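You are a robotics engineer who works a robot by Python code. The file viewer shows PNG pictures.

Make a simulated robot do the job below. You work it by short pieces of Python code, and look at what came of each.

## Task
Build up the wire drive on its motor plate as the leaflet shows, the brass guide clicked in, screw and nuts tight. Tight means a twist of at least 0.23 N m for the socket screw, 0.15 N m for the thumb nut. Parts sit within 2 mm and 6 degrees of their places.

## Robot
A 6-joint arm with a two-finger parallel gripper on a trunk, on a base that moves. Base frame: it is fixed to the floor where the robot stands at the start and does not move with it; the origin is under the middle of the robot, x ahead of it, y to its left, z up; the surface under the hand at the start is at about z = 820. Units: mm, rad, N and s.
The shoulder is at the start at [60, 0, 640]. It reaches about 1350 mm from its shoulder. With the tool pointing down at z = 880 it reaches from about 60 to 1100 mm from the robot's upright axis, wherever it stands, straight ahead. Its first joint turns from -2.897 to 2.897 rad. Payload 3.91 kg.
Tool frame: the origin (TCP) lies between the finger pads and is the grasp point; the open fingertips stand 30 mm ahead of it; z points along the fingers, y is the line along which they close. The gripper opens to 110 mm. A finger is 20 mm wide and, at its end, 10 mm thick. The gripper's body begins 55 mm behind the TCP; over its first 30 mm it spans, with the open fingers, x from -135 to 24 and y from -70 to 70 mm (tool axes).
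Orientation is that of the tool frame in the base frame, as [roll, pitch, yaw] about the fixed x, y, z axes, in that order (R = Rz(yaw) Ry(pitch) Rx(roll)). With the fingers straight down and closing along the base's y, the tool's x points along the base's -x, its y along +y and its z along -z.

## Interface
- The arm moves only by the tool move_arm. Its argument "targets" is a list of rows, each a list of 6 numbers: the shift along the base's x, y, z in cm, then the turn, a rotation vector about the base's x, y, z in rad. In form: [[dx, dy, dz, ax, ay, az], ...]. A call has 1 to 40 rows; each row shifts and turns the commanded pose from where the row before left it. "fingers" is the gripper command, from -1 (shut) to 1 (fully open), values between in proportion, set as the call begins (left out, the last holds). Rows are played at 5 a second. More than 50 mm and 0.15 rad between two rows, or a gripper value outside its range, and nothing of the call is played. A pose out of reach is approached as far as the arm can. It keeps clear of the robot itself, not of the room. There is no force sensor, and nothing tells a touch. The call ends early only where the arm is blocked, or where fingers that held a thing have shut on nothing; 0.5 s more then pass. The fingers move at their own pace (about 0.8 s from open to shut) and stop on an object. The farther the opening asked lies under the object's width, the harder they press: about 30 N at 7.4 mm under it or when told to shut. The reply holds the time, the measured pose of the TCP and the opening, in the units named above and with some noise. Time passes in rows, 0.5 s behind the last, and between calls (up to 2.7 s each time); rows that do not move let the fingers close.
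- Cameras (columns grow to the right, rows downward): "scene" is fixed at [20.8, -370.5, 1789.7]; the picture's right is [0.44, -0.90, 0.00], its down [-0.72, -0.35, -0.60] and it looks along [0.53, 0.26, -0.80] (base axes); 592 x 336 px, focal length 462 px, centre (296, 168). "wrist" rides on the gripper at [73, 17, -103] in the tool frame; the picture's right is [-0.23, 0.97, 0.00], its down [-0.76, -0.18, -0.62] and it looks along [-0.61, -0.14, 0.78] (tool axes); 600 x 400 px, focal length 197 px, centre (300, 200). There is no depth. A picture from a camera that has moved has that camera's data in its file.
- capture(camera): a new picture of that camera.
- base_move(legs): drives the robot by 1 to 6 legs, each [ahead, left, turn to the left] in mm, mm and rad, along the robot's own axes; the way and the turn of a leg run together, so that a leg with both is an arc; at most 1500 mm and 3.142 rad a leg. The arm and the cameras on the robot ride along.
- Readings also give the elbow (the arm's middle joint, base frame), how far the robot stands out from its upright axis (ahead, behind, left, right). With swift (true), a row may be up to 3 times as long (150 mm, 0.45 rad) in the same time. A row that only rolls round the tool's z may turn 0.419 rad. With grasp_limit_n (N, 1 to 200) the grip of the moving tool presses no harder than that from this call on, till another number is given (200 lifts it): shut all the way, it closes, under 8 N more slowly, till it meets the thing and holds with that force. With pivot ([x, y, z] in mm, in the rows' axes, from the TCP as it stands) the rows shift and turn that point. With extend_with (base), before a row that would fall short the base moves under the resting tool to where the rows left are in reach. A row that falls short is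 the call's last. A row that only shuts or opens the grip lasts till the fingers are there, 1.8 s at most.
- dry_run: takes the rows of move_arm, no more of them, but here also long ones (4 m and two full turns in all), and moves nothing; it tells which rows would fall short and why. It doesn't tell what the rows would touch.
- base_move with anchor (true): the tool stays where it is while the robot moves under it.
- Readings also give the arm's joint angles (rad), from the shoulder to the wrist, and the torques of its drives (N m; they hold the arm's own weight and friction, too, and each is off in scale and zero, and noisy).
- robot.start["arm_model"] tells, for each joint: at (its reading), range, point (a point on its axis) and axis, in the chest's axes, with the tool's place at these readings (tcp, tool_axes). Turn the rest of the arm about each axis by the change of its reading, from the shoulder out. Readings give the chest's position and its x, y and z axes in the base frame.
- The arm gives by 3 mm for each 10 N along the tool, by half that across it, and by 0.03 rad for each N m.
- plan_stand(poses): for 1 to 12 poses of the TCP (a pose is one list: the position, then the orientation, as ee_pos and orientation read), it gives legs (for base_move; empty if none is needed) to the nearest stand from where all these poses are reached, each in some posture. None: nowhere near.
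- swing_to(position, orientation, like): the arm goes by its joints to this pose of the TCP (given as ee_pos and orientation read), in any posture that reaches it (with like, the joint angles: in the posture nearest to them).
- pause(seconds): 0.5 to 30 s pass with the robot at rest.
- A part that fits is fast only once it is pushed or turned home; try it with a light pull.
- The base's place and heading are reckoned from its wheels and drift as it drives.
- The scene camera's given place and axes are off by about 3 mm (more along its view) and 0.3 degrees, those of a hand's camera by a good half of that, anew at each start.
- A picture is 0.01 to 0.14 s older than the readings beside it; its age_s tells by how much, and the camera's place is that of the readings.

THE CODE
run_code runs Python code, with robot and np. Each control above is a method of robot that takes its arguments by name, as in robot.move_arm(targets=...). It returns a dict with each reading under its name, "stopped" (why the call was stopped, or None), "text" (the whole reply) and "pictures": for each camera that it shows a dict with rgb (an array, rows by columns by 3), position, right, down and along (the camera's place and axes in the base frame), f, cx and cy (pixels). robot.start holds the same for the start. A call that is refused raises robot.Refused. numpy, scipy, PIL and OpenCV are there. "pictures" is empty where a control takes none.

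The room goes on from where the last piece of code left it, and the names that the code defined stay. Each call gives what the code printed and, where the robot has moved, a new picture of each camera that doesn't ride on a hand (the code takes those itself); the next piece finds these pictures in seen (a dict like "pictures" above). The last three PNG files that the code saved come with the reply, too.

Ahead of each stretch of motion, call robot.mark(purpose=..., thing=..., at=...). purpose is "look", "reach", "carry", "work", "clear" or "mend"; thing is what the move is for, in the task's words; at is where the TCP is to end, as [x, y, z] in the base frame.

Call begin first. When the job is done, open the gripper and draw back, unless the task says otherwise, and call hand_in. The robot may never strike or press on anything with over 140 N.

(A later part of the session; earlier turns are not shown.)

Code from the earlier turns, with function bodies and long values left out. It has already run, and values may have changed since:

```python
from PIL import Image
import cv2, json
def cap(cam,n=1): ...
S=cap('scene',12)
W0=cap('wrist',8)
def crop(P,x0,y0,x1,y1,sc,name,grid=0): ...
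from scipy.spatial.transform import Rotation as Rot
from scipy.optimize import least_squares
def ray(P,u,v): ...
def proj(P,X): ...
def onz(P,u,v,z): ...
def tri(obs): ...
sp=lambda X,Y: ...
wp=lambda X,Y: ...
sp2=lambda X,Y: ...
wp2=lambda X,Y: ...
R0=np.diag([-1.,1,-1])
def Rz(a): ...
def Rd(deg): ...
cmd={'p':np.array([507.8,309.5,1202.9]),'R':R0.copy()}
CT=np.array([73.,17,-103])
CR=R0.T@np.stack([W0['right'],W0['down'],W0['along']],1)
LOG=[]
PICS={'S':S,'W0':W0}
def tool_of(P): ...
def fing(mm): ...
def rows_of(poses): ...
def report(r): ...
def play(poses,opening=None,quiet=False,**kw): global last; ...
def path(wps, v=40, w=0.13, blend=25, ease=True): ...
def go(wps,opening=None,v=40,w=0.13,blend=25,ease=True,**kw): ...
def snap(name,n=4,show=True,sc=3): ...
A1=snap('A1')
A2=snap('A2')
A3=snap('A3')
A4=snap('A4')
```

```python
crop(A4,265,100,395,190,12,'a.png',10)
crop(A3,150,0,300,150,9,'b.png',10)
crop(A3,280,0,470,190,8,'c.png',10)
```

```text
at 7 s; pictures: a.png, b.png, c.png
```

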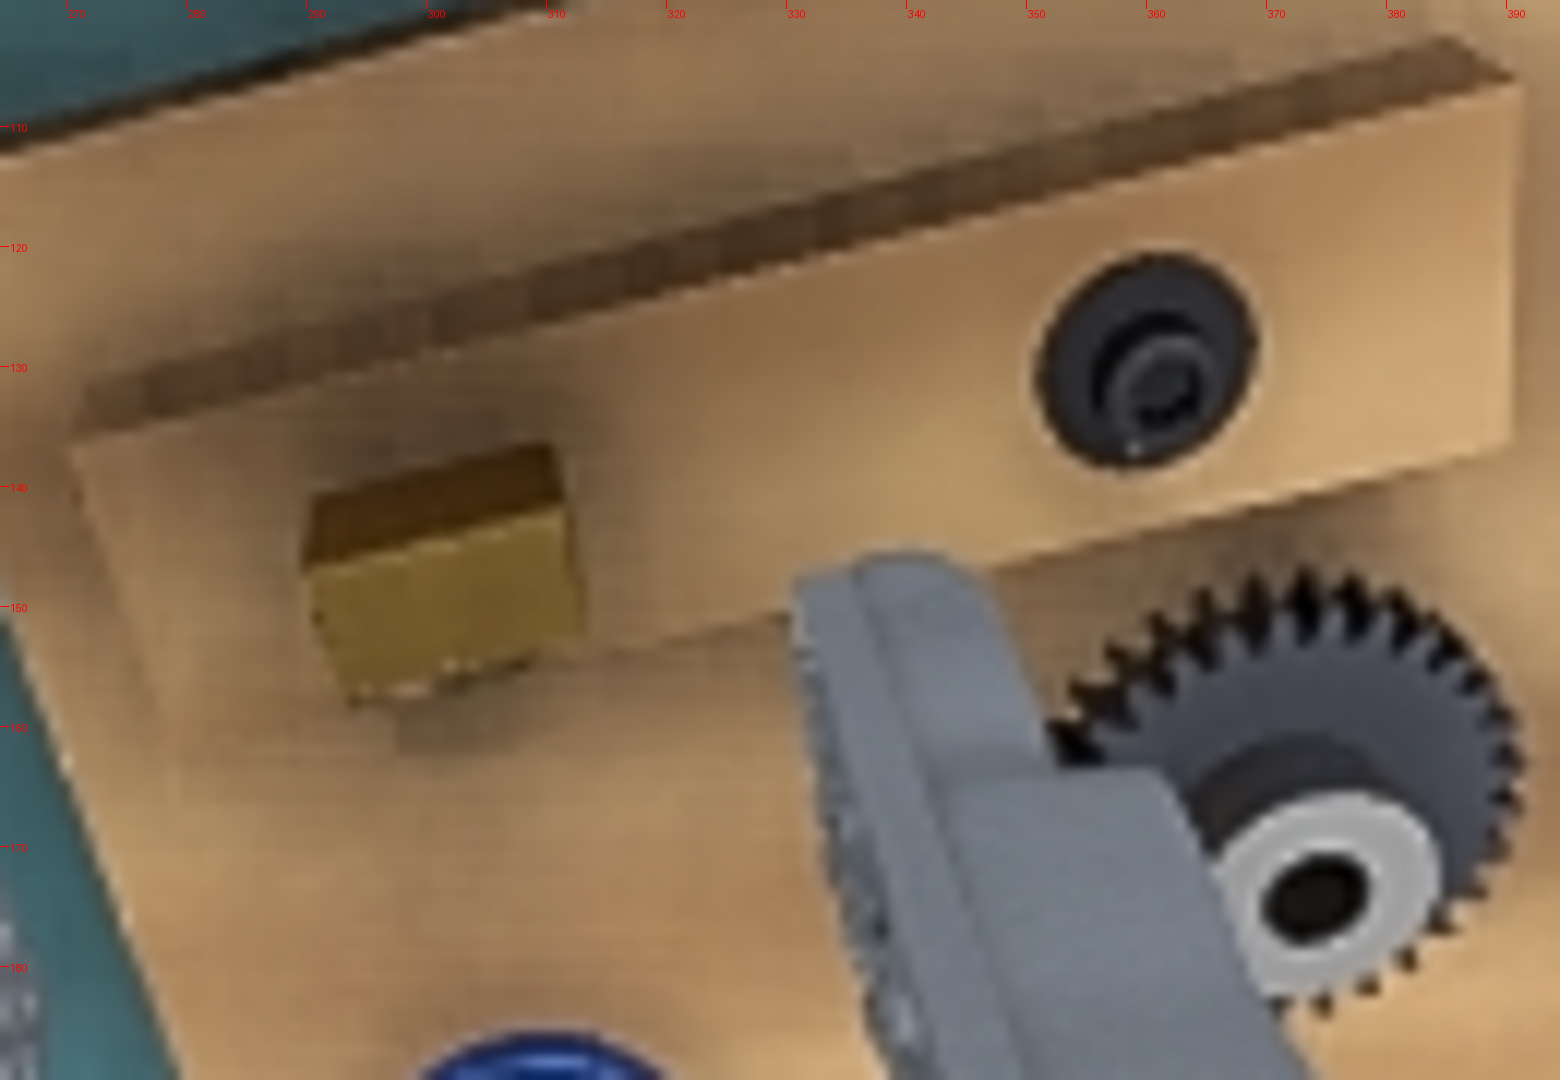

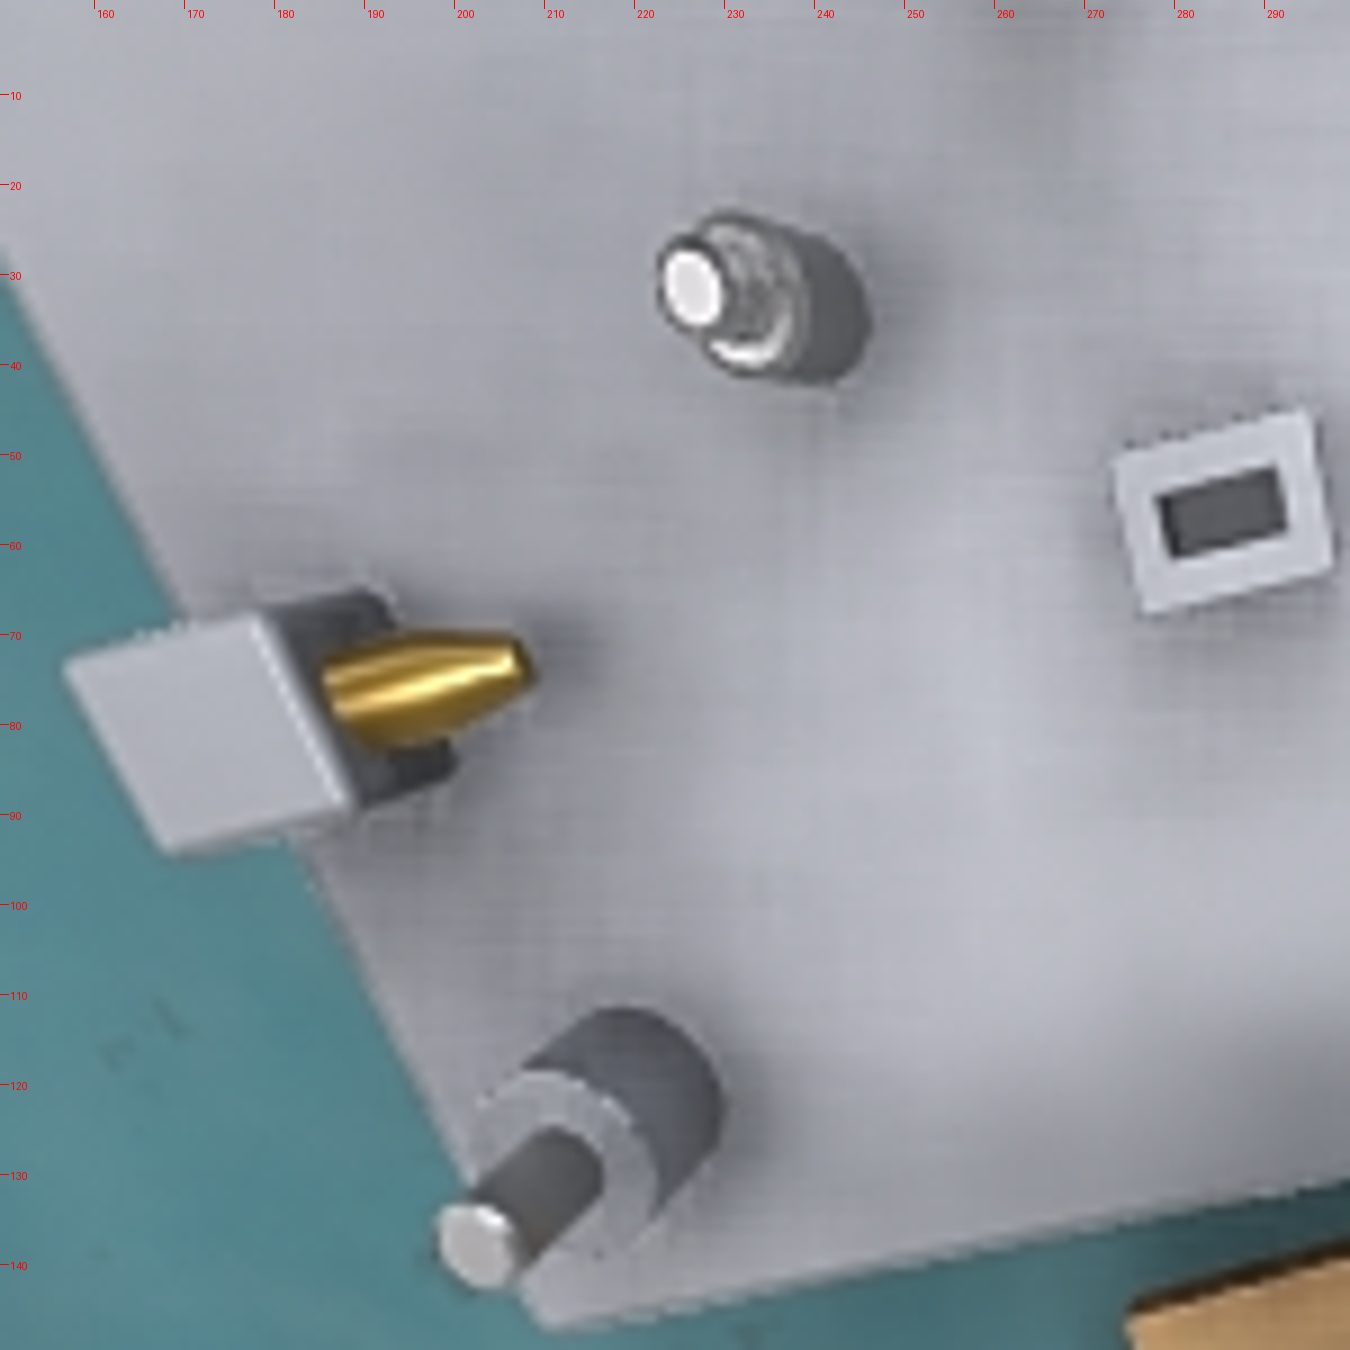

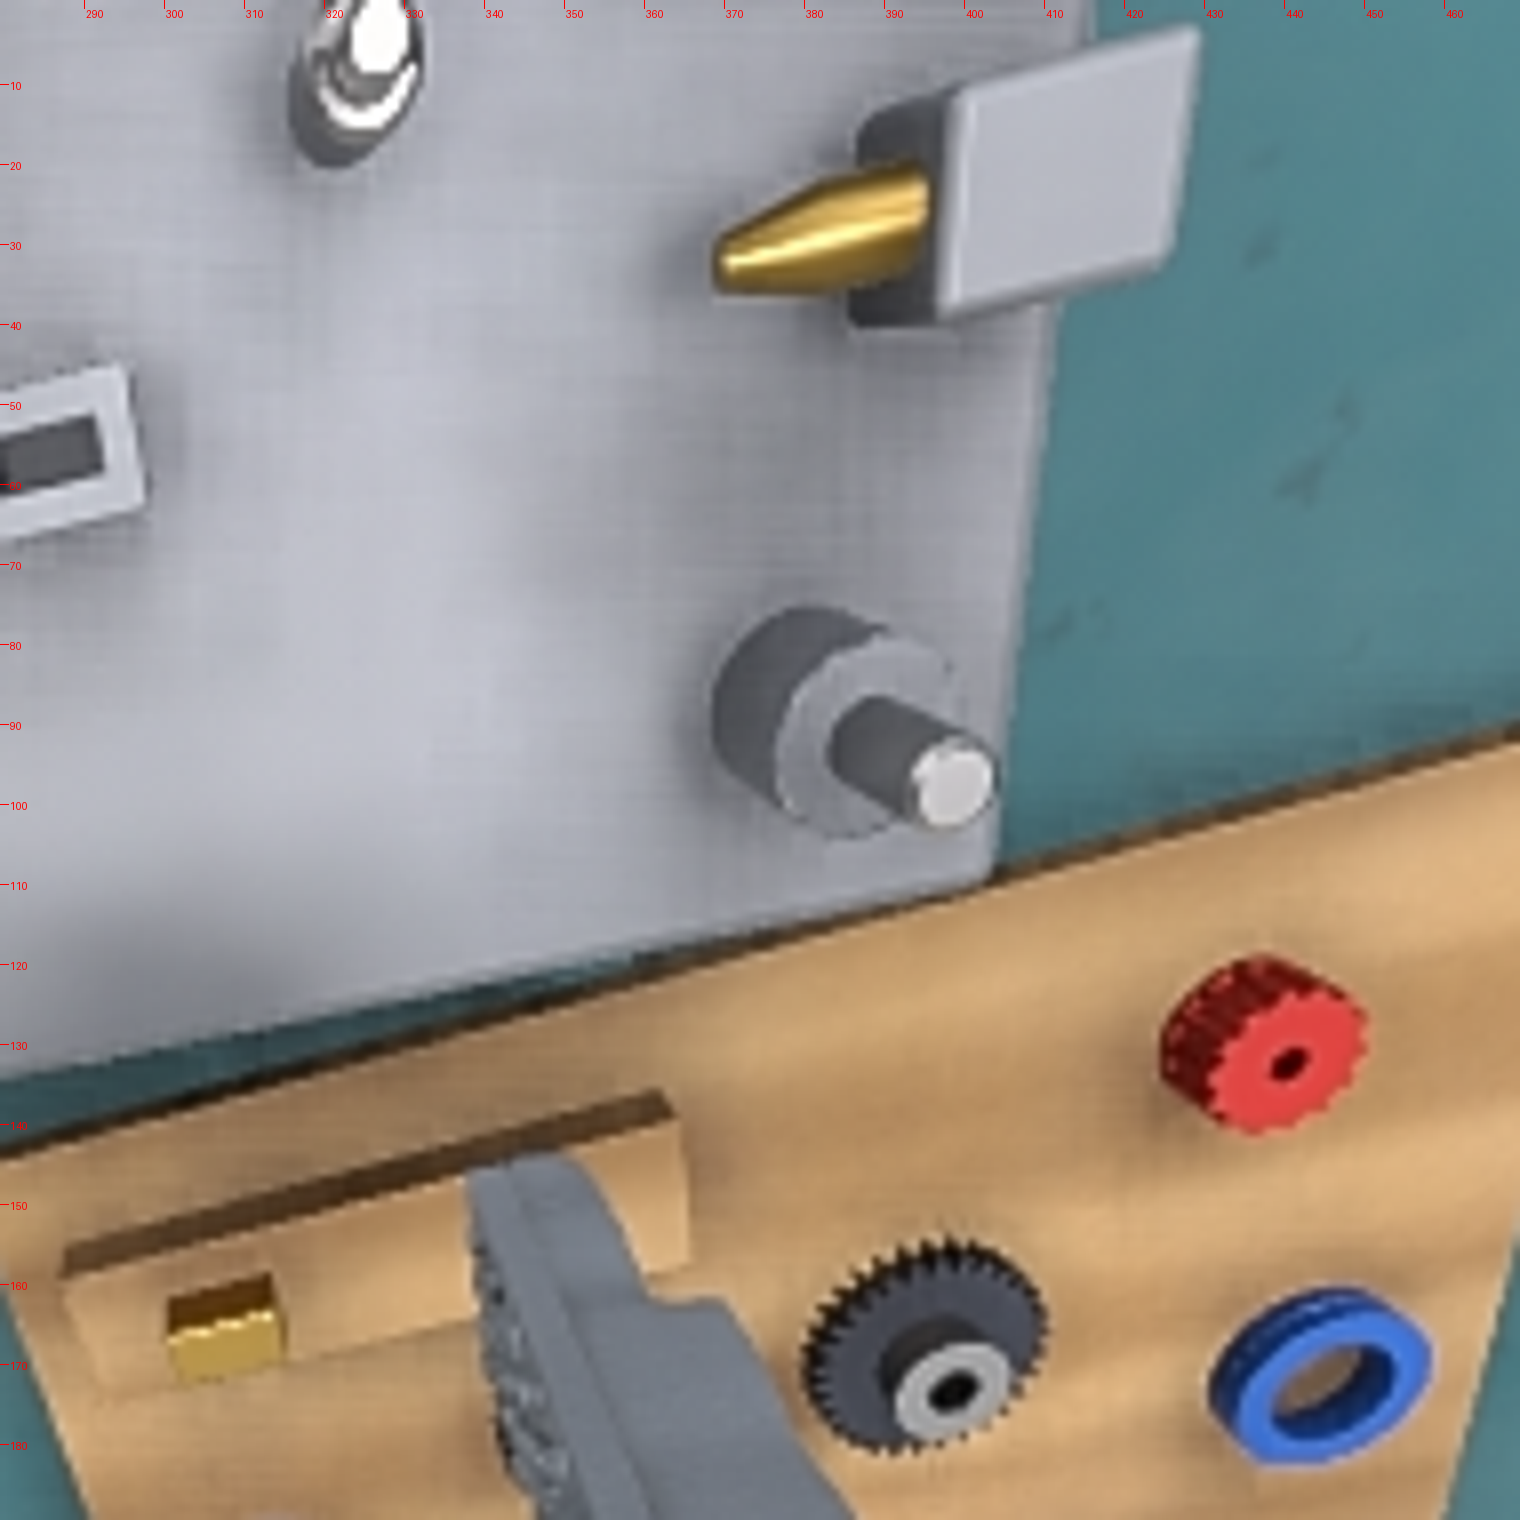

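```python
OBS=[]
def add(pic,x0,y0,sc,d,sig=0.3):
    for k,(X,Y) in d.items(): OBS.append((pic,k,x0+X/sc,y0+Y/sc,sig))
add('S',190,75,8,{'pNL':(48,768),'shaft':(335,868),'slot':(457,797),'postL':(373,503),'postR':(733,801),'nut1':(397,416),'nut2':(657,101),'gear1':(621,402),'gear2':(762,499),'yelL':(761,129),'bNL':(198,430),'bFL':(660,62),'guide':(824,688),'kNL':(586,607),'kNR':(869,797),'BL_no':(207,599),'BL_fo':(247,571),'BR_no':(668,997),'BR_fo':(711,961),'BR_fi':(664,926)},0.35)
add('W0',60,80,7,{'pNL':(918,252),'pNR':(94,170),'pFL':(1010,688),'shaft':(498,341),'studR':(372,432),'studL':(632,462),'slot':(590,490),'postL':(846,690),'postR':(277,640),'nut1':(1355,747),'nut2':(1471,1046),'gear1':(1231,850),'yelL':(1366,1069),'bNL':(1511,641),'bFL':(1533,1062),'guide':(845,748),'BR_no':(160,444),'BR_fo':(194,495),'BR_fi':(268,499),'BL_fo':(932,559),'BL_fi':(864,554)})
add('A1',135,100,8,{'pNR':(54,261),'pNL':(1305,107),'pFL':(1380,805),'shaft':(680,409),'studR':(508,608),'postR':(388,946),'postL':(1236,874),'gear2':(1314,997),'BR_no':(192,665),'BR_fi':(338,731),'BR_fo':(240,743),'BL_no':(1338,560),'BL_fo':(1345,638),'BL_fi':(1235,648),'guide':(1016,919)})
add('A1',0,0,3,{'gear1':(982,663),'nut1':(1055,597)},0.4)
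add('A2',250,85,14,{'shaft':(587,313),'slot':(741,908),'studR':(190,867),'studL':(1178,655)},0.2)
add('A2',0,0,3,{'pNR':(553,291),'pNL':(1212,106),'BR_no':(629,499),'BR_fo':(648,533),'BL_no':(1219,368),'BL_fo':(1216,412),'BL_fi':(1154,426),'nut1':(1288,523),'gear2':(1079,639),'bNL':(1401,416),'guide':(951,612),'kNR':(897,591)},0.4)
add('A3',150,0,9,{'studR':(692,287),'slot':(1222,513),'postR':(476,1246),'BR_no':(61,665),'BR_fo':(167,857),'BR_fi':(357,808),'pFR':(545,1337)},0.25)
add('A3',280,0,8,{'studL':(381,33),'postL':(953,785),'BL_no':(1201,24),'BL_fo':(1172,266),'BL_fi':(939,322),'nut1':(1289,1063),'gear1':(953,1391),'guide':(226,1347),'kNR':(61,1282),'kNL':(681,1116),'pFL':(992,876)},0.25)
add('A3',0,0,3,{'bNL':(1461,266),'bNR':(825,439)},0.4)
add('A4',265,100,12,{'guide':(449,601),'kNR':(66,449),'kNL':(1523,80),'gear2':(1315,897)},0.2)
add('A4',0,0,3,{'bNL':(1787,71),'bNR':(758,349),'nut1':(1534,295),'gear1':(1308,490),'nut2':(1468,670),'pFR':(304,265)},0.4)
def camR(P): return Rot.from_matrix(np.stack([P['right'],P['down'],P['along']],1)).as_matrix()
def BA(usek=True,verbose=True):
    pics=sorted({o[0] for o in OBS}-{'S'}); cnt={}
    for o in OBS: cnt[o[1]]=cnt.get(o[1],0)+1
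    names=sorted(k for k in cnt if cnt[k]>1); obs=[o for o in OBS if o[1] in names]
    X0=np.array([tri([(PICS[o[0]],o[2],o[3]) for o in obs if o[1]==k])[0] for k in names])
    T={p:tool_of(PICS[p]) for p in pics}; RS=camR(S)
    def cams(x):
        C={'S':(S['position']+x[6:9],Rot.from_rotvec(x[9:12]/1000).as_matrix()@RS,x[13]/100,S['f'])}
        for i,p in enumerate(pics):
            e=x[15+6*i:21+6*i]; R=Rot.from_rotvec(e[3:]/1000).as_matrix()@T[p][1]
            C[p]=(T[p][0]+e[:3]+R@(CT+x[:3]),R@Rot.from_rotvec(x[3:6]/1000).as_matrix()@CR,x[12]/100,196.7+x[14])
        return C
    n0=15+6*len(pics)
    def f(x):
        C=cams(x); X=x[n0:].reshape(-1,3); r=[]
        for p,k,u,v,s in obs:
            c,R,k1,ff=C[p]; d=R.T@(X[names.index(k)]-c); a=d[:2]/d[2]; a=a*(1+k1*(a@a))
            r+= [(PICS[p]['cx']+ff*a[0]-u)/s,(PICS[p]['cy']+ff*a[1]-v)/s]
        return np.r_[r,x[:3]/1.7,x[3:6]/3,x[6:9]/4,x[9:12]/5,x[12:14]/(3 if usek else 0.001),x[14]/(1 if usek else 0.001),(x[15:n0].reshape(-1,6)/[.8,.8,.8,2,2,2]).ravel()]
    r=least_squares(f,np.r_[np.zeros(n0),X0.ravel()],loss='soft_l1',f_scale=2); x=r.x
    if verbose:
        sd=np.sqrt(np.diag(np.linalg.inv(r.jac.T@r.jac)))
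        print('cost',r.cost,'n',len(obs)*2,'handeye',x[:6],'+-',sd[:6],'scene',x[6:12],'k,f',x[12:15],sd[12:15])
        for i,p in enumerate(pics): print(p,x[15+6*i:21+6*i])
        for i,o in enumerate(obs):
            if np.abs(r.fun[2*i:2*i+2]).max()>2.5: print('  out',o[:2],r.fun[2*i:2*i+2])
    return x,dict(zip(names,x[n0:].reshape(-1,3))),cams(x)
BA(False)
x,PT,C=BA()
for k,v in PT.items(): print(k,v)
```

```text
cost 44.462329142962204 n 208 handeye [-0.14 -0.64  0.05 -0.7   0.89 -2.07] +- [1.58 1.62 1.63 1.97 2.21 2.25] scene [-0.21  1.39  0.33 -1.26 -2.14 -8.77] k,f [ 0. -0. -0.] [0. 0. 0.]
A1 [-0.09 -0.13  0.16  0.26  0.38  0.4 ]
A2 [-1.55 -0.6  -0.11  0.44 -1.19  0.47]
A3 [ 1.2   0.38 -0.12  0.09  0.01  0.01]
A4 [ 0.03  0.38  0.03 -0.09 -0.75 -0.11]
W0 [ 0.23 -0.1   0.03 -0.76  1.78  0.16]
  out ('W0', 'studR') [-0.06  3.34]
  out ('A2', 'BL_fo') [-0.24  3.11]
cost 44.31430598727893 n 208 handeye [-0.22 -0.67 -0.02 -0.67  0.96 -2.18] +- [1.59 1.62 1.64 2.   2.22 2.3 ] scene [-0.03  1.39 -0.04 -1.26 -2.34 -8.5 ] k,f [ 0.08 -0.17 -0.16] [0.18 2.88 0.68]
A1 [-0.05 -0.21  0.08  0.28  0.37  0.38]
A2 [-1.52 -0.66 -0.18  0.42 -1.18  0.55]
A3 [ 1.17  0.38 -0.12  0.01 -0.04  0.04]
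A4 [-0.04  0.4   0.1   0.04 -0.79 -0.01]
W0 [ 0.25  0.    0.11 -0.86  1.95  0.02]
  out ('W0', 'studR') [-0.05  3.34]
  out ('A2', 'BL_fo') [-0.26  3.13]
BL_fi [554.43  65.97 957.4 ]
BL_fo [560.41  83.63 957.72]
BL_no [546.36  88.16 957.29]
BR_fi [503.42 -82.23 957.27]
BR_fo [497.7  -99.41 957.97]
BR_no [483.73 -94.82 957.66]
bFL [917.31 138.77 836.58]
bNL [686.83 198.11 834.83]
bNR [612.75 -91.87 832.72]
gear1 [743.09  62.09 857.99]
gear2 [724.69  -0.56 859.06]
guide [656.83 -56.48 867.45]
kNL [665.53  34.44 849.89]
kNR [635.71 -81.94 851.37]
nut1 [708.11 129.83 853.66]
nut2 [882.18 120.23 854.23]
pFL [613.09  67.15 934.35]
pFR [ 550.44 -121.07  931.13]
pNL [488.98 110.32 931.77]
pNR [425.65 -74.15 936.69]
postL [583.39  52.39 978.73]
postR [534.63 -89.15 979.2 ]
shaft [482.1    8.06 954.84]
slot [523.87  -6.27 945.8 ]
studL [514.89  30.41 969.17]
studR [494.04 -30.13 967.75]
yelL [872.54  73.75 867.94]
at 7 s; pictures: none, as the robot has not moved
```

```python
from PIL import ImageDraw
x,PT,C=BA(False,False)
HE_t=CT+x[:3]; HE_R=Rot.from_rotvec(x[3:6]/1000).as_matrix()@CR
def setcam(P,c,R):
    Q=dict(P); Q['position']=np.array(c); Q['right'],Q['down'],Q['along']=R.T; return Q
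CP={p:setcam(PICS[p],C[p][0],C[p][1]) for p in C}
def toolcam(P): return setcam(P,HE_t,HE_R)
def circ(c,r,n=48): 
    a=np.linspace(0,2*np.pi,n+1); return np.array(c)+np.stack([r*np.cos(a),r*np.sin(a),0*a],1)
def rect(c,hx,hy,yaw): return np.array(c)+np.array([[hx,hy,0],[hx,-hy,0],[-hx,-hy,0],[-hx,hy,0],[hx,hy,0]])@Rz(np.radians(yaw)).T
def ov(P,box,sc,curves=(),name=None,gain=1,gamma=1):
    x0,y0,x1,y1=[int(round(b)) for b in box]; x0=max(x0,0);y0=max(y0,0)
    a=P['rgb'][y0:y1,x0:x1]; a=np.clip(255*(a/255.*gain)**gamma,0,255).astype(np.uint8)
    im=Image.fromarray(a).resize((a.shape[1]*sc,a.shape[0]*sc),Image.BICUBIC); d=ImageDraw.Draw(im)
    cols=[(255,0,0),(0,255,0),(255,255,0),(0,255,255),(255,0,255)]
    for i,cv in enumerate(curves):
        uv=(proj(P,np.atleast_2d(cv))-[x0,y0])*sc
        if len(uv)==1: X,Y=uv[0]; d.line([X-6,Y,X+6,Y],fill=cols[i%5]); d.line([X,Y-6,X,Y+6],fill=cols[i%5])
        else: d.line([tuple(p) for p in uv],fill=cols[i%5])
    d.text((2,2),f'{x0},{y0} x{sc}',fill=(255,0,0))
    if name: im.save(name)
    return im
def tile(ims,name,cols=2):
    w=max(i.width for i in ims);h=max(i.height for i in ims); o=Image.new('RGB',(w*min(cols,len(ims)),h*((len(ims)+cols-1)//cols)))
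    for k,i in enumerate(ims): o.paste(i,(w*(k%cols),h*(k//cols)))
    o.save(name)
def ortho(P,c,half,sc=20,yaw=0,curves=(),gain=1,gamma=1):
    # view from above on plane z=c[2]; picture up = +x', left = +y'
    n=int(2*half*sc); g=(np.arange(n)+0.5)/sc-half; B,A=np.meshgrid(-g,-g); Rm=Rz(np.radians(yaw))
    X=np.array(c)+np.stack([A,B,0*A],-1)@Rm.T; uv=(proj(P,X)-0.5).astype(np.float32)
    a=cv2.remap(P['rgb'],uv[...,0],uv[...,1],cv2.INTER_CUBIC); a=np.clip(255*(a/255.*gain)**gamma,0,255).astype(np.uint8)
    im=Image.fromarray(a); d=ImageDraw.Draw(im); m=n/2
    d.line([m-8,m,m+8,m],fill=(255,0,0)); d.line([m,m-8,m,m+8],fill=(255,0,0))
    for cv in curves:
        L=(np.array(cv)-c)@Rm; d.line([(m-p[1]*sc,m-p[0]*sc) for p in L],fill=(0,255,0))
    return im
def padcurves(o,e=0): return [np.array([[10,s*(o/2+e),-20],[10,s*(o/2+e),30],[-10,s*(o/2+e),30],[-10,s*(o/2+e),-20]]) for s in(-1,1)]
ims=[]
for P,o in[(W0,110),(A2,70),(A4,50)]:
    for s in(-1,1):
        u,v=proj(toolcam(P),[0,s*(o/2+2),25]); ims.append(ov(toolcam(P),(u-20,v-24,u+20,v+24),12,padcurves(o,2)))
tile([ims[i] for i in(0,2,4,1,3,5)],'a.png',3)
tile([ortho(CP[p],PT['guide'],16,20,-14.3) for p in('A4','A3')]+[ortho(CP[p],PT['slot'],16,20,-19) for p in('A2','A3')],'b.png')
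print(PT['guide'],PT['slot'])
```

```text
[656.94 -56.52 867.15] [523.86  -6.23 945.64]
at 7 s; pictures: a.png, b.png
```

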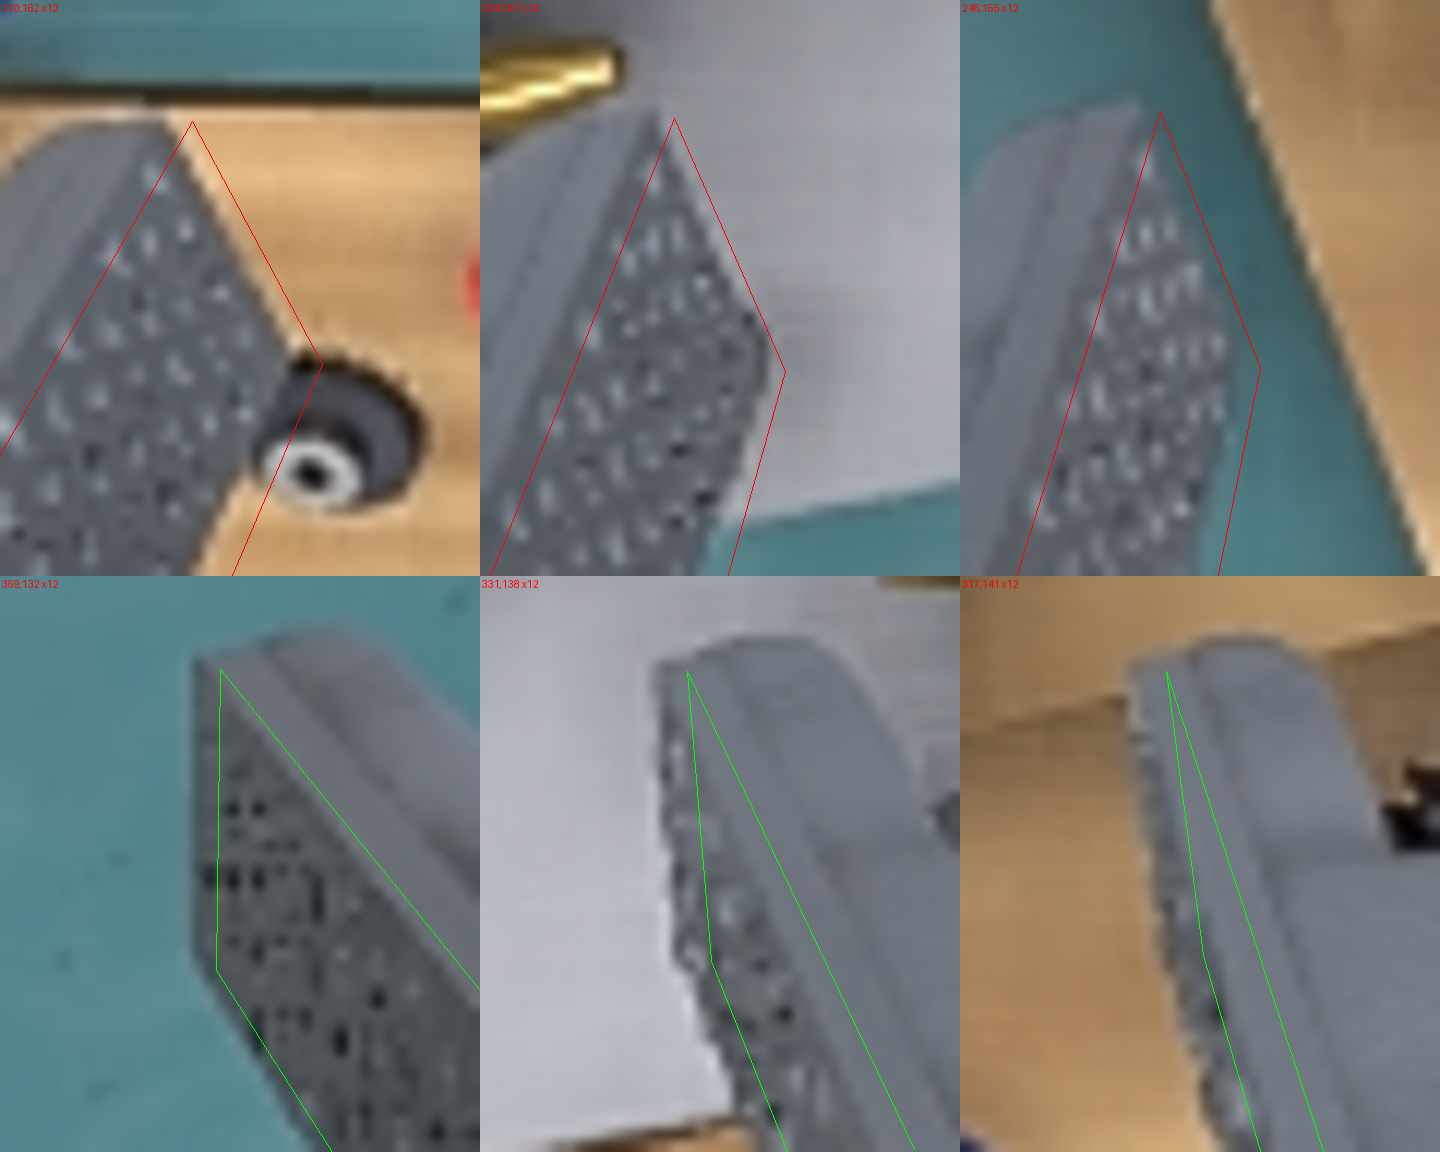

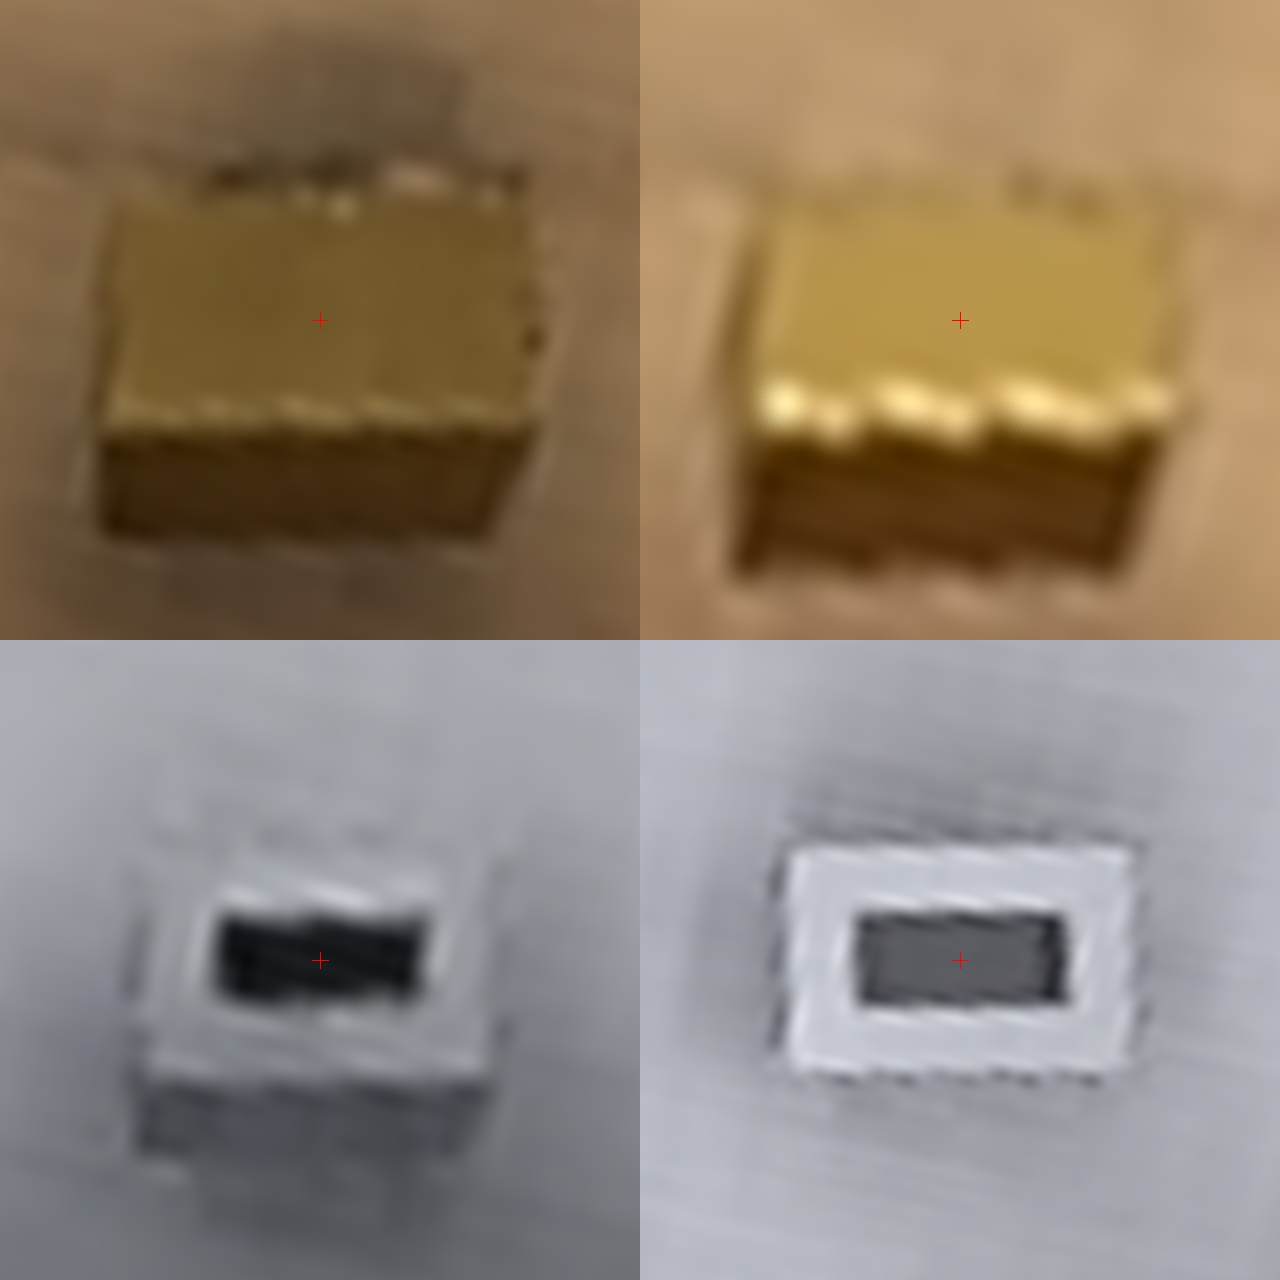

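```python
FO=[(110,-1,1,210+162/12,162+116/12),(110,-1,-1,210+292/12,162+358/12),(70,-1,1,234+174/12,157+102/12),(70,-1,-1,234+283/12,157+360/12),(50,-1,1,246+178/12,155+97/12),(50,-1,-1,246+275/12,155+360/12),
(110,1,1,359+192/12,132+79/12),(110,1,-1,359+190/12,132+386/12),(70,1,1,331+170/12,138+86/12),(70,1,-1,331+195/12,138+379/12),(50,1,1,317+168/12,141+85/12)]
def BA(verbose=True):
    pics=sorted({o[0] for o in OBS}-{'S'}); cnt={}
    for o in OBS: cnt[o[1]]=cnt.get(o[1],0)+1
    names=sorted(k for k in cnt if cnt[k]>1); obs=[o for o in OBS if o[1] in names]
    X0=np.array([tri([(PICS[o[0]],o[2],o[3]) for o in obs if o[1]==k])[0] for k in names])
    T={p:tool_of(PICS[p]) for p in pics}; RS=camR(S); N=20
    def cams(x):
        C={'S':(S['position']+x[6:9],Rot.from_rotvec(x[9:12]/1000).as_matrix()@RS)}; TT={}
        for i,p in enumerate(pics):
            e=x[N+6*i:N+6+6*i]; R=Rot.from_rotvec(e[3:]/1000).as_matrix()@T[p][1]; TT[p]=(T[p][0]+e[:3],R)
            C[p]=(T[p][0]+e[:3]+R@(CT+x[:3]),R@Rot.from_rotvec(x[3:6]/1000).as_matrix()@CR)
        return C,TT
    n0=N+6*len(pics)
    def f(x):
        C,TT=cams(x); X=x[n0:].reshape(-1,3); r=[]
        for p,k,u,v,s in obs:
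            c,R=C[p]; d=R.T@(X[names.index(k)]-c); a=d[:2]/d[2]*PICS[p]['f']
            r+= [(PICS[p]['cx']+a[0]-u)/s,(PICS[p]['cy']+a[1]-v)/s]
        Rh=Rot.from_rotvec(x[3:6]/1000).as_matrix()@CR
        for o,s,t,u,v in FO:
            d=Rh.T@(np.array([t*(10+x[13]),s*(o/2+x[12]),30])-CT-x[:3]); a=d[:2]/d[2]*196.7; r+=[(300+a[0]-u)/.4,(200+a[1]-v)/.4]
        for a,b in SAMEZ:
            if a in names and b in names: r.append((X[names.index(a),2]-X[names.index(b),2])/0.15)
        for p in pics:
            if 'cmd' in PICS[p]:
                r+=list((TT[p][0]-PICS[p]['cmd'][0]-x[14:17])/0.7)+list((Rot.from_matrix(TT[p][1]@PICS[p]['cmd'][1].T).as_rotvec()*1000-x[17:20])/2.5)
        return np.r_[r,x[:3]/1.7,x[3:6]/3,x[6:9]/4,x[9:12]/5,x[12]/3,x[13]/.3,(x[N:n0].reshape(-1,6)/[.8,.8,.8,2,2,2]).ravel()]
    r=least_squares(f,np.r_[np.zeros(n0),X0.ravel()],loss='soft_l1',f_scale=2); x=r.x
    C,TT=cams(x)
    if verbose:
        sd=np.sqrt(np.diag(np.linalg.inv(r.jac.T@r.jac)))
        print('cost',r.cost,'n',len(obs)*2,'handeye',x[:6],'+-',sd[:6],'scene',x[6:12],'fing',x[12:14],'off',x[14:20])
        for i,p in enumerate(pics): print(p,x[N+6*i:N+6+6*i],(TT[p][0]-PICS[p]['cmd'][0],Rot.from_matrix(TT[p][1]@PICS[p]['cmd'][1].T).as_rotvec()*1000) if 'cmd' in PICS[p] else '')
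        for i,o in enumerate(obs):
            if np.abs(r.fun[2*i:2*i+2]).max()>2.5: print('  out',o[:2],r.fun[2*i:2*i+2])
    return x,dict(zip(names,x[n0:].reshape(-1,3))),C,TT
SAMEZ=[('postL','postR'),('studL','studR'),('BL_fi','BR_fi'),('BL_fo','BR_fo'),('BL_no','BR_no'),('BL_fo','BL_no'),('bNL','bNR'),('bNL','bFL'),('gear1','gear2'),('nut1','nut2'),('kNL','kNR')]
def runBA(v=True):
    global x,PT,C,TT,HE_t,HE_R,CP
    x,PT,C,TT=BA(v); HE_t=CT+x[:3]; HE_R=Rot.from_rotvec(x[3:6]/1000).as_matrix()@CR
    CP.update({p:setcam(PICS[p],*C[p]) for p in C})
runBA()
for k,v in PT.items(): print(k,v)
for a,b in[('postL','postR'),('studL','studR'),('kNL','kNR'),('bNL','bNR')]:
    d=PT[a]-PT[b]; print(a,np.linalg.norm(d),-np.degrees(np.arctan2(d[0],d[1])),(PT[a]+PT[b])/2)
```

```text
cost 58.78069128000216 n 208 handeye [-2.19  0.64  1.78 -0.95  1.08 -3.2 ] +- [0.53 0.29 0.86 1.56 1.89 1.58] scene [ 1.28  0.57  0.37 -1.1  -1.94 -8.01] fing [ 1.14 -0.07] off [-2.15 -2.15  0.65 -1.29  1.29 -1.79]
A1 [-0.33 -0.23  0.2   0.34  0.21  0.78] (array([-1.31, -1.79,  0.88]), array([-0.31,  0.76, -1.98]))
A2 [-1.65 -0.56 -0.1   0.79 -0.64  0.28] (array([-2.13, -2.15, -0.05]), array([-2.37,  0.58,  1.58]))
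A3 [ 1.26  0.36 -0.2   0.36 -0.33  0.09] (array([-2.39, -1.89,  0.72]), array([-2.7 ,  2.69, -2.07]))
A4 [ 0.34  0.51 -0.15 -0.77 -0.49  0.2 ] (array([-2.68, -2.81,  1.  ]), array([ 0.22,  1.17, -4.4 ]))
W0 [ 0.1  -0.1   0.24 -1.15  1.79  0.19] 
  out ('W0', 'studR') [-0.63  3.75]
  out ('A2', 'studL') [-0.46 -2.73]
  out ('A2', 'BL_fo') [-0.32  2.91]
BL_fi [556.83  66.9  955.02]
BL_fo [562.8   84.62 955.37]
BL_no [548.63  89.   955.34]
BR_fi [505.87 -81.68 955.01]
BR_fo [500.12 -99.11 955.38]
BR_no [486.12 -94.36 955.34]
bFL [921.52 140.18 832.65]
bNL [689.14 199.35 832.64]
bNR [615.09 -90.38 832.63]
gear1 [745.74  63.14 855.71]
gear2 [728.13   0.47 855.72]
guide [659.76 -55.75 864.68]
kNL [667.92  35.23 848.1 ]
kNR [638.74 -81.44 848.11]
nut1 [710.65 130.99 851.34]
nut2 [885.48 121.76 851.35]
pFL [615.67  68.12 931.92]
pFR [ 553.05 -120.53  928.8 ]
pNL [491.13 111.31 929.59]
pNR [427.85 -73.59 934.52]
postL [585.84  53.24 976.57]
postR [537.19 -88.85 976.58]
shaft [484.39   8.76 952.52]
slot [526.29  -5.58 943.4 ]
studL [517.23  31.25 966.11]
studR [496.42 -29.35 966.03]
yelL [875.92  74.91 865.06]
postL 150.19084734493907 -18.899528870878644 [561.52 -17.8  976.57]
studL 64.07953290378626 -18.947639170071263 [506.83   0.95 966.07]
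kNL 120.26906331486525 -14.037962506015772 [653.33 -23.1  848.11]
bNL 299.03600911716484 -14.336863972298962 [652.12  54.48 832.64]
at 7 s; pictures: none, as the robot has not moved
```

```python
off=x[14:17].copy(); cmd['p']=cmd['p']+off
for p in PICS.values():
    if 'cmd' in p: p['cmd']=(p['cmd'][0]+off,p['cmd'][1])
robot.mark(purpose='reach',thing='brass guide',at=[660,-55,882])
go([((660.2,-55.3,905),Rd(-14.1)),((660.2,-55.3,882),Rd(-14.1))],opening=36,v=25,blend=15)
A5=snap('A5')
def nomcam(P,w=0.3):
    p,R=tool_of(P); p=w*p+(1-w)*P['cmd'][0]; R=Rot.from_rotvec(0.5*Rot.from_matrix(R@P['cmd'][1].T).as_rotvec()).as_matrix()@P['cmd'][1]
    return setcam(P,p+R@HE_t,R@HE_R)
def boxc(c,hx,hy,h,yaw): return [rect(c,hx,hy,yaw),rect(np.array(c)-[0,0,h],hx,hy,yaw)]
ov(nomcam(A5),(260,130,360,210),14,boxc(PT['guide'],6,11,16,-14.2),'a.png')
```

```text
t 8.6 cmd [660.2 -55.3 882. ] ee-cmd [-0.3  0.9 -0.7] drot(mrad) [ 2.05  5.67 -3.5 ] open 35.9 stop None
   q [0.091, 0.038, 0.0, 1.878, 0.002, 1.227, 0.157] tau [1.01, -19.37, 1.0, -16.94, -0.13, -0.32, 0.08]
A5 cam tcp-cmd [-1.37  0.21  0.3 ] drot [ 2.42  6.24 -2.57]
at 9 s; pictures: scene, A5.png, a.png
```

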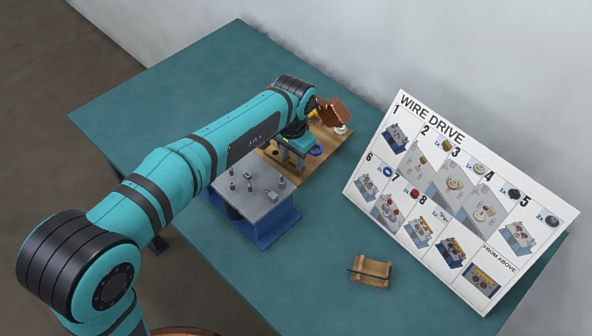

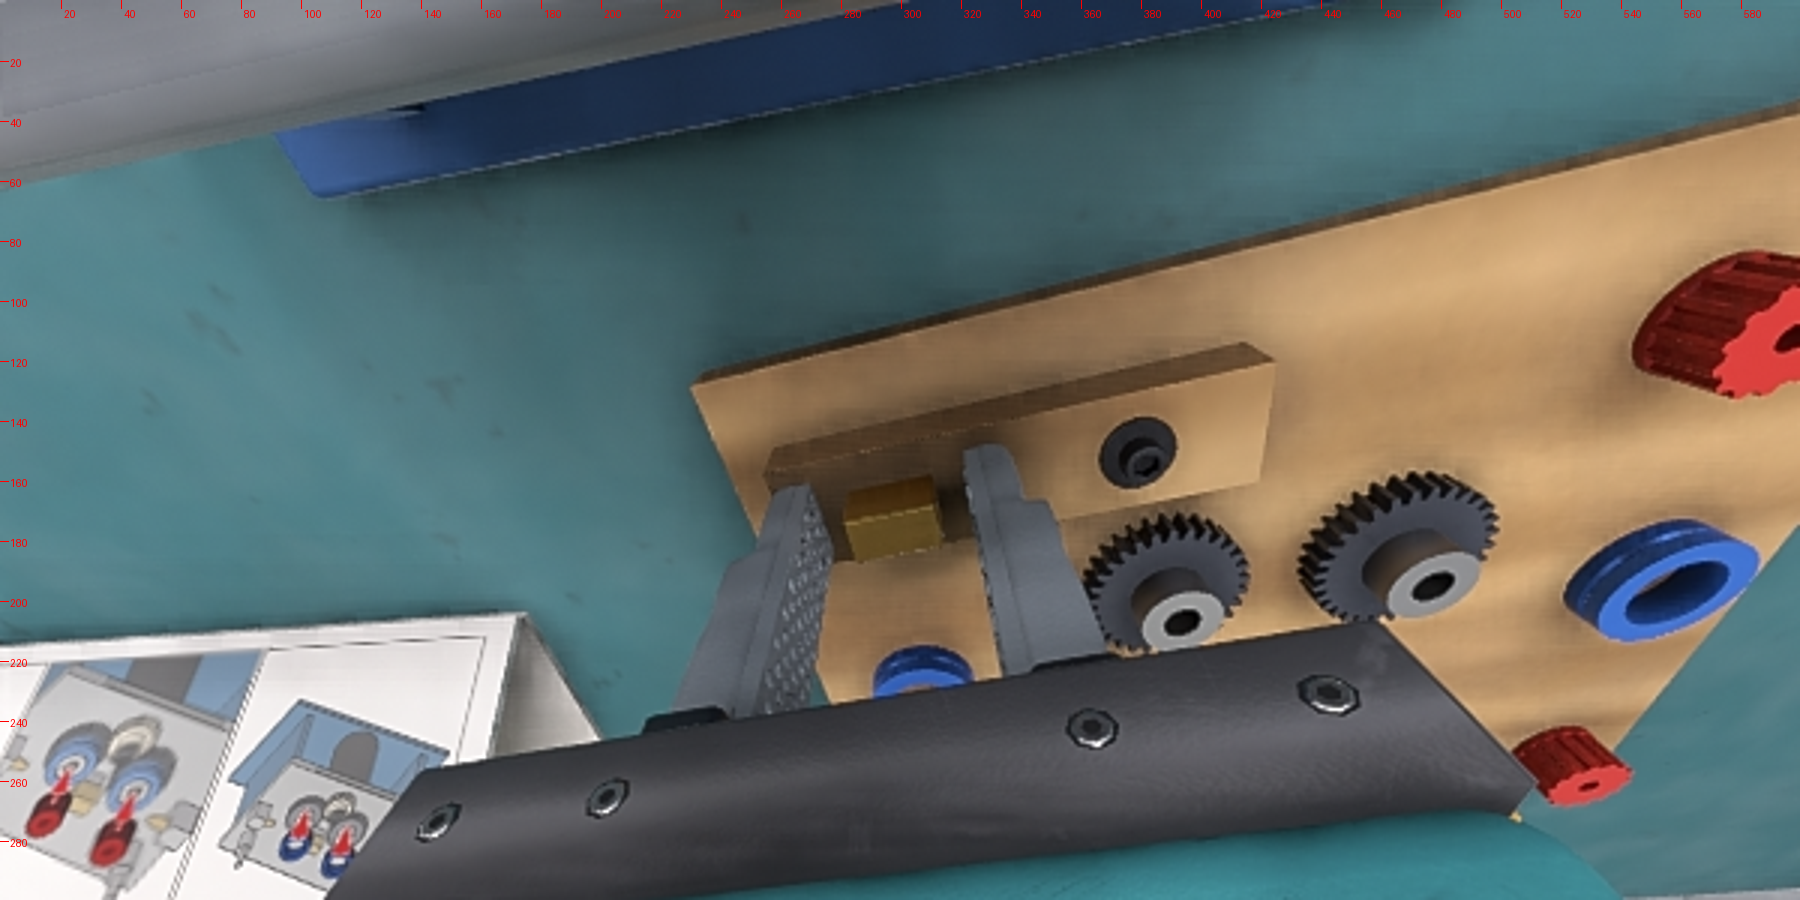

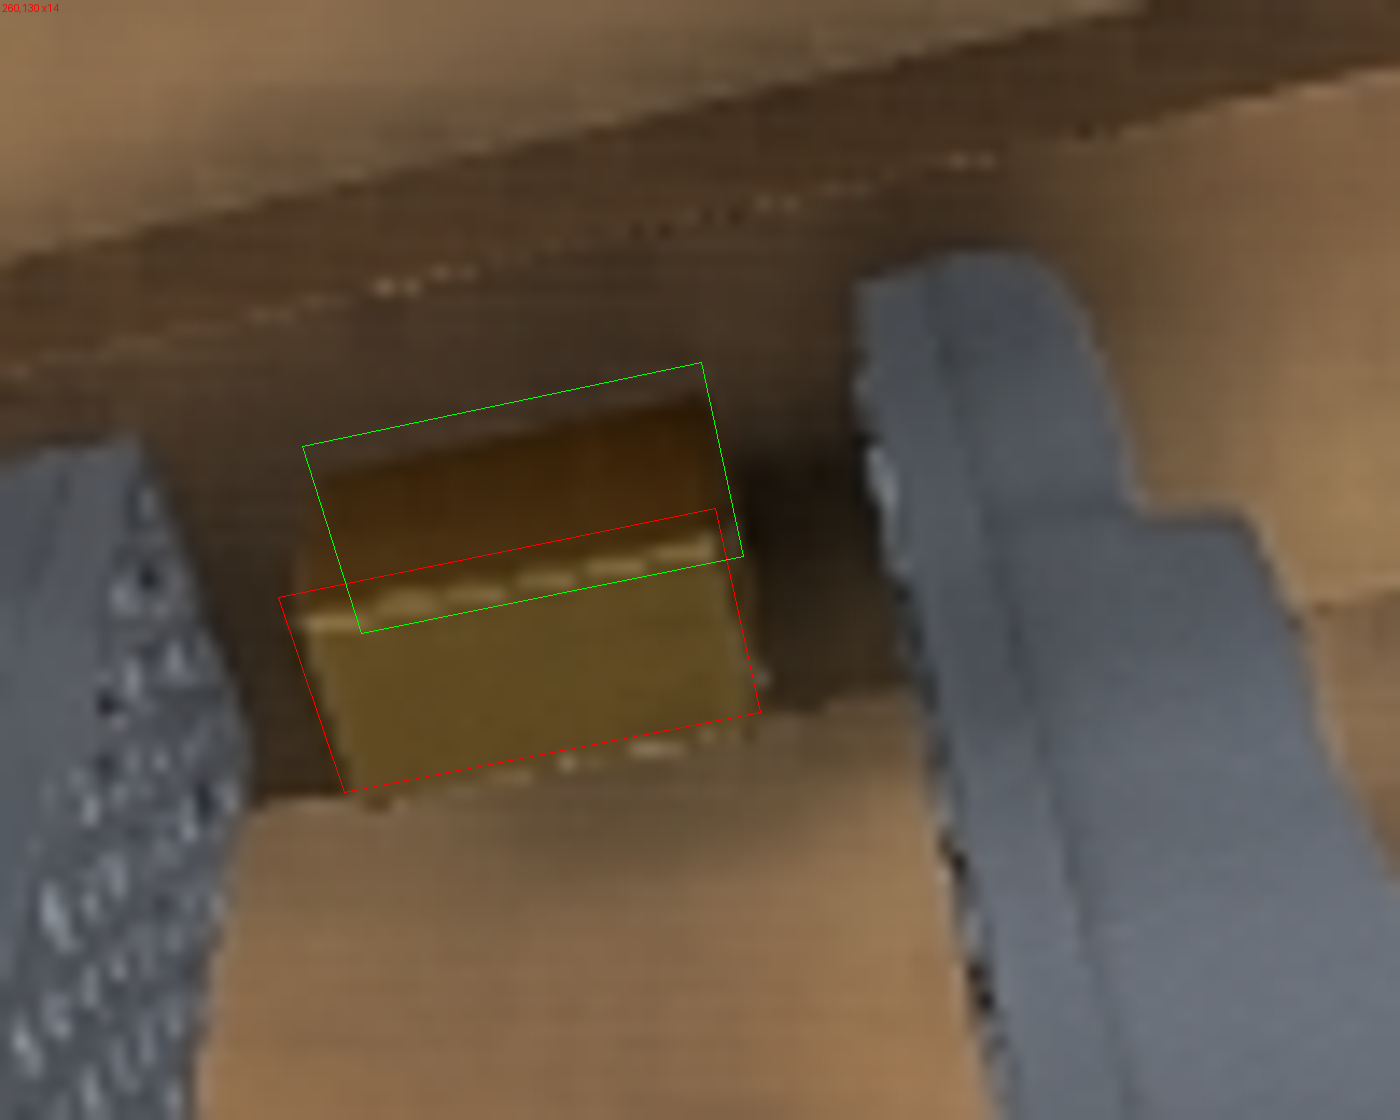

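```python
add('A5',260,130,14,{'guide':(537,671)},0.2)
add('A5',0,0,3,{'bNR':(691,387),'kNR':(763,475),'kNL':(1275,361),'gear2':(1182,622),'gear1':(1432,587),'nut2':(1588,787)},0.4)
runBA(); print(PT['guide'],PT['kNL'],TT['A5'][1].T@(PT['guide']-TT['A5'][0]))
def grip(o=0,**kw): return play([(cmd['p'],cmd['R'])],opening=o,**kw)
grip(0)
A6=snap('A6',show=False)
robot.mark(purpose='carry',thing='brass guide',at=[526,-6,977])
g=cmd['p'].copy(); sl=PT['slot']
go([(g+[0,0,25],Rd(-14.1)),((650,-52,1030),Rd(-15)),((sl[0],sl[1],1030),Rd(-18.9)),((sl[0],sl[1],998),Rd(-18.9))],v=35,blend=25)
A7=snap('A7',show=False)
tile([ov(P,(265,130,335,200),10) for P in(A6,A7)],'a.png')
ov(nomcam(A7),(190,70,430,210),7,[PT[k] for k in('shaft','slot','studL','studR','BL_no','BR_no','BL_fo','BR_fo')],'b.png')
```

```text
cost 64.08390616485971 n 222 handeye [-2.1   0.63  1.81 -1.05  0.45 -3.25] +- [0.51 0.27 0.86 1.48 1.71 1.52] scene [ 0.95  0.54  0.25 -1.03 -2.34 -7.94] fing [ 1.14 -0.07] off [-0.25  0.05  0.06 -0.54  2.13 -1.95]
A1 [-0.39 -0.21  0.26  0.57  0.41  0.79] (array([0.79, 0.38, 0.29]), array([-0.08,  0.96, -1.98]))
A2 [-1.68 -0.53 -0.05  1.06 -0.44  0.25] (array([-0.01,  0.03, -0.66]), array([-2.1 ,  0.78,  1.55]))
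A3 [ 1.22  0.4  -0.11  0.56 -0.21  0.05] (array([-0.28,  0.29,  0.16]), array([-2.5 ,  2.81, -2.11]))
A4 [ 0.34  0.56 -0.04 -0.52 -0.39  0.42] (array([-0.53, -0.61,  0.47]), array([ 0.48,  1.27, -4.18]))
A5 [ 0.19 -0.11 -0.34 -0.96 -1.02 -0.03] (array([-1.18,  0.09, -0.04]), array([ 1.46,  5.22, -2.6 ]))
W0 [ 0.   -0.1   0.26 -1.22  1.88  0.09] 
  out ('W0', 'studR') [-0.65  3.73]
  out ('A2', 'studL') [-0.46 -2.75]
  out ('A2', 'BL_fo') [-0.32  2.9 ]
[659.85 -55.54 864.82] [667.94  35.28 848.14] [-0.98 -0.12 17.13]
t 9.1 cmd [660.2 -55.3 882. ] ee-cmd [ 0.6  0.9 -1.6] drot(mrad) [ 4.7  -0.16 -3.5 ] open 20.8 stop None
   q [0.093, 0.037, 0.0, 1.88, 0.007, 1.22, 0.154] tau [0.39, -18.79, 0.46, -16.62, -0.34, -0.24, 0.08]
A6 cam tcp-cmd [ 0.47 -1.34 -0.71] drot [ 5.06 -3.99 -2.87]
t 11.8 cmd [526.27  -5.53 998.  ] ee-cmd [ 0.53  1.13 -0.5 ] drot(mrad) [-2.16 -1.37 -1.73] open 20.8 stop None
   q [0.007, -0.22, 0.0, 1.92, -0.002, 1.44, 0.323] tau [0.79, -9.67, 0.89, -17.51, -0.3, -0.28, 0.04]
A7 cam tcp-cmd [ 0.9   1.11 -0.1 ] drot [-2.36 -1.73  0.76]
at 12 s; pictures: scene, a.png, b.png
```

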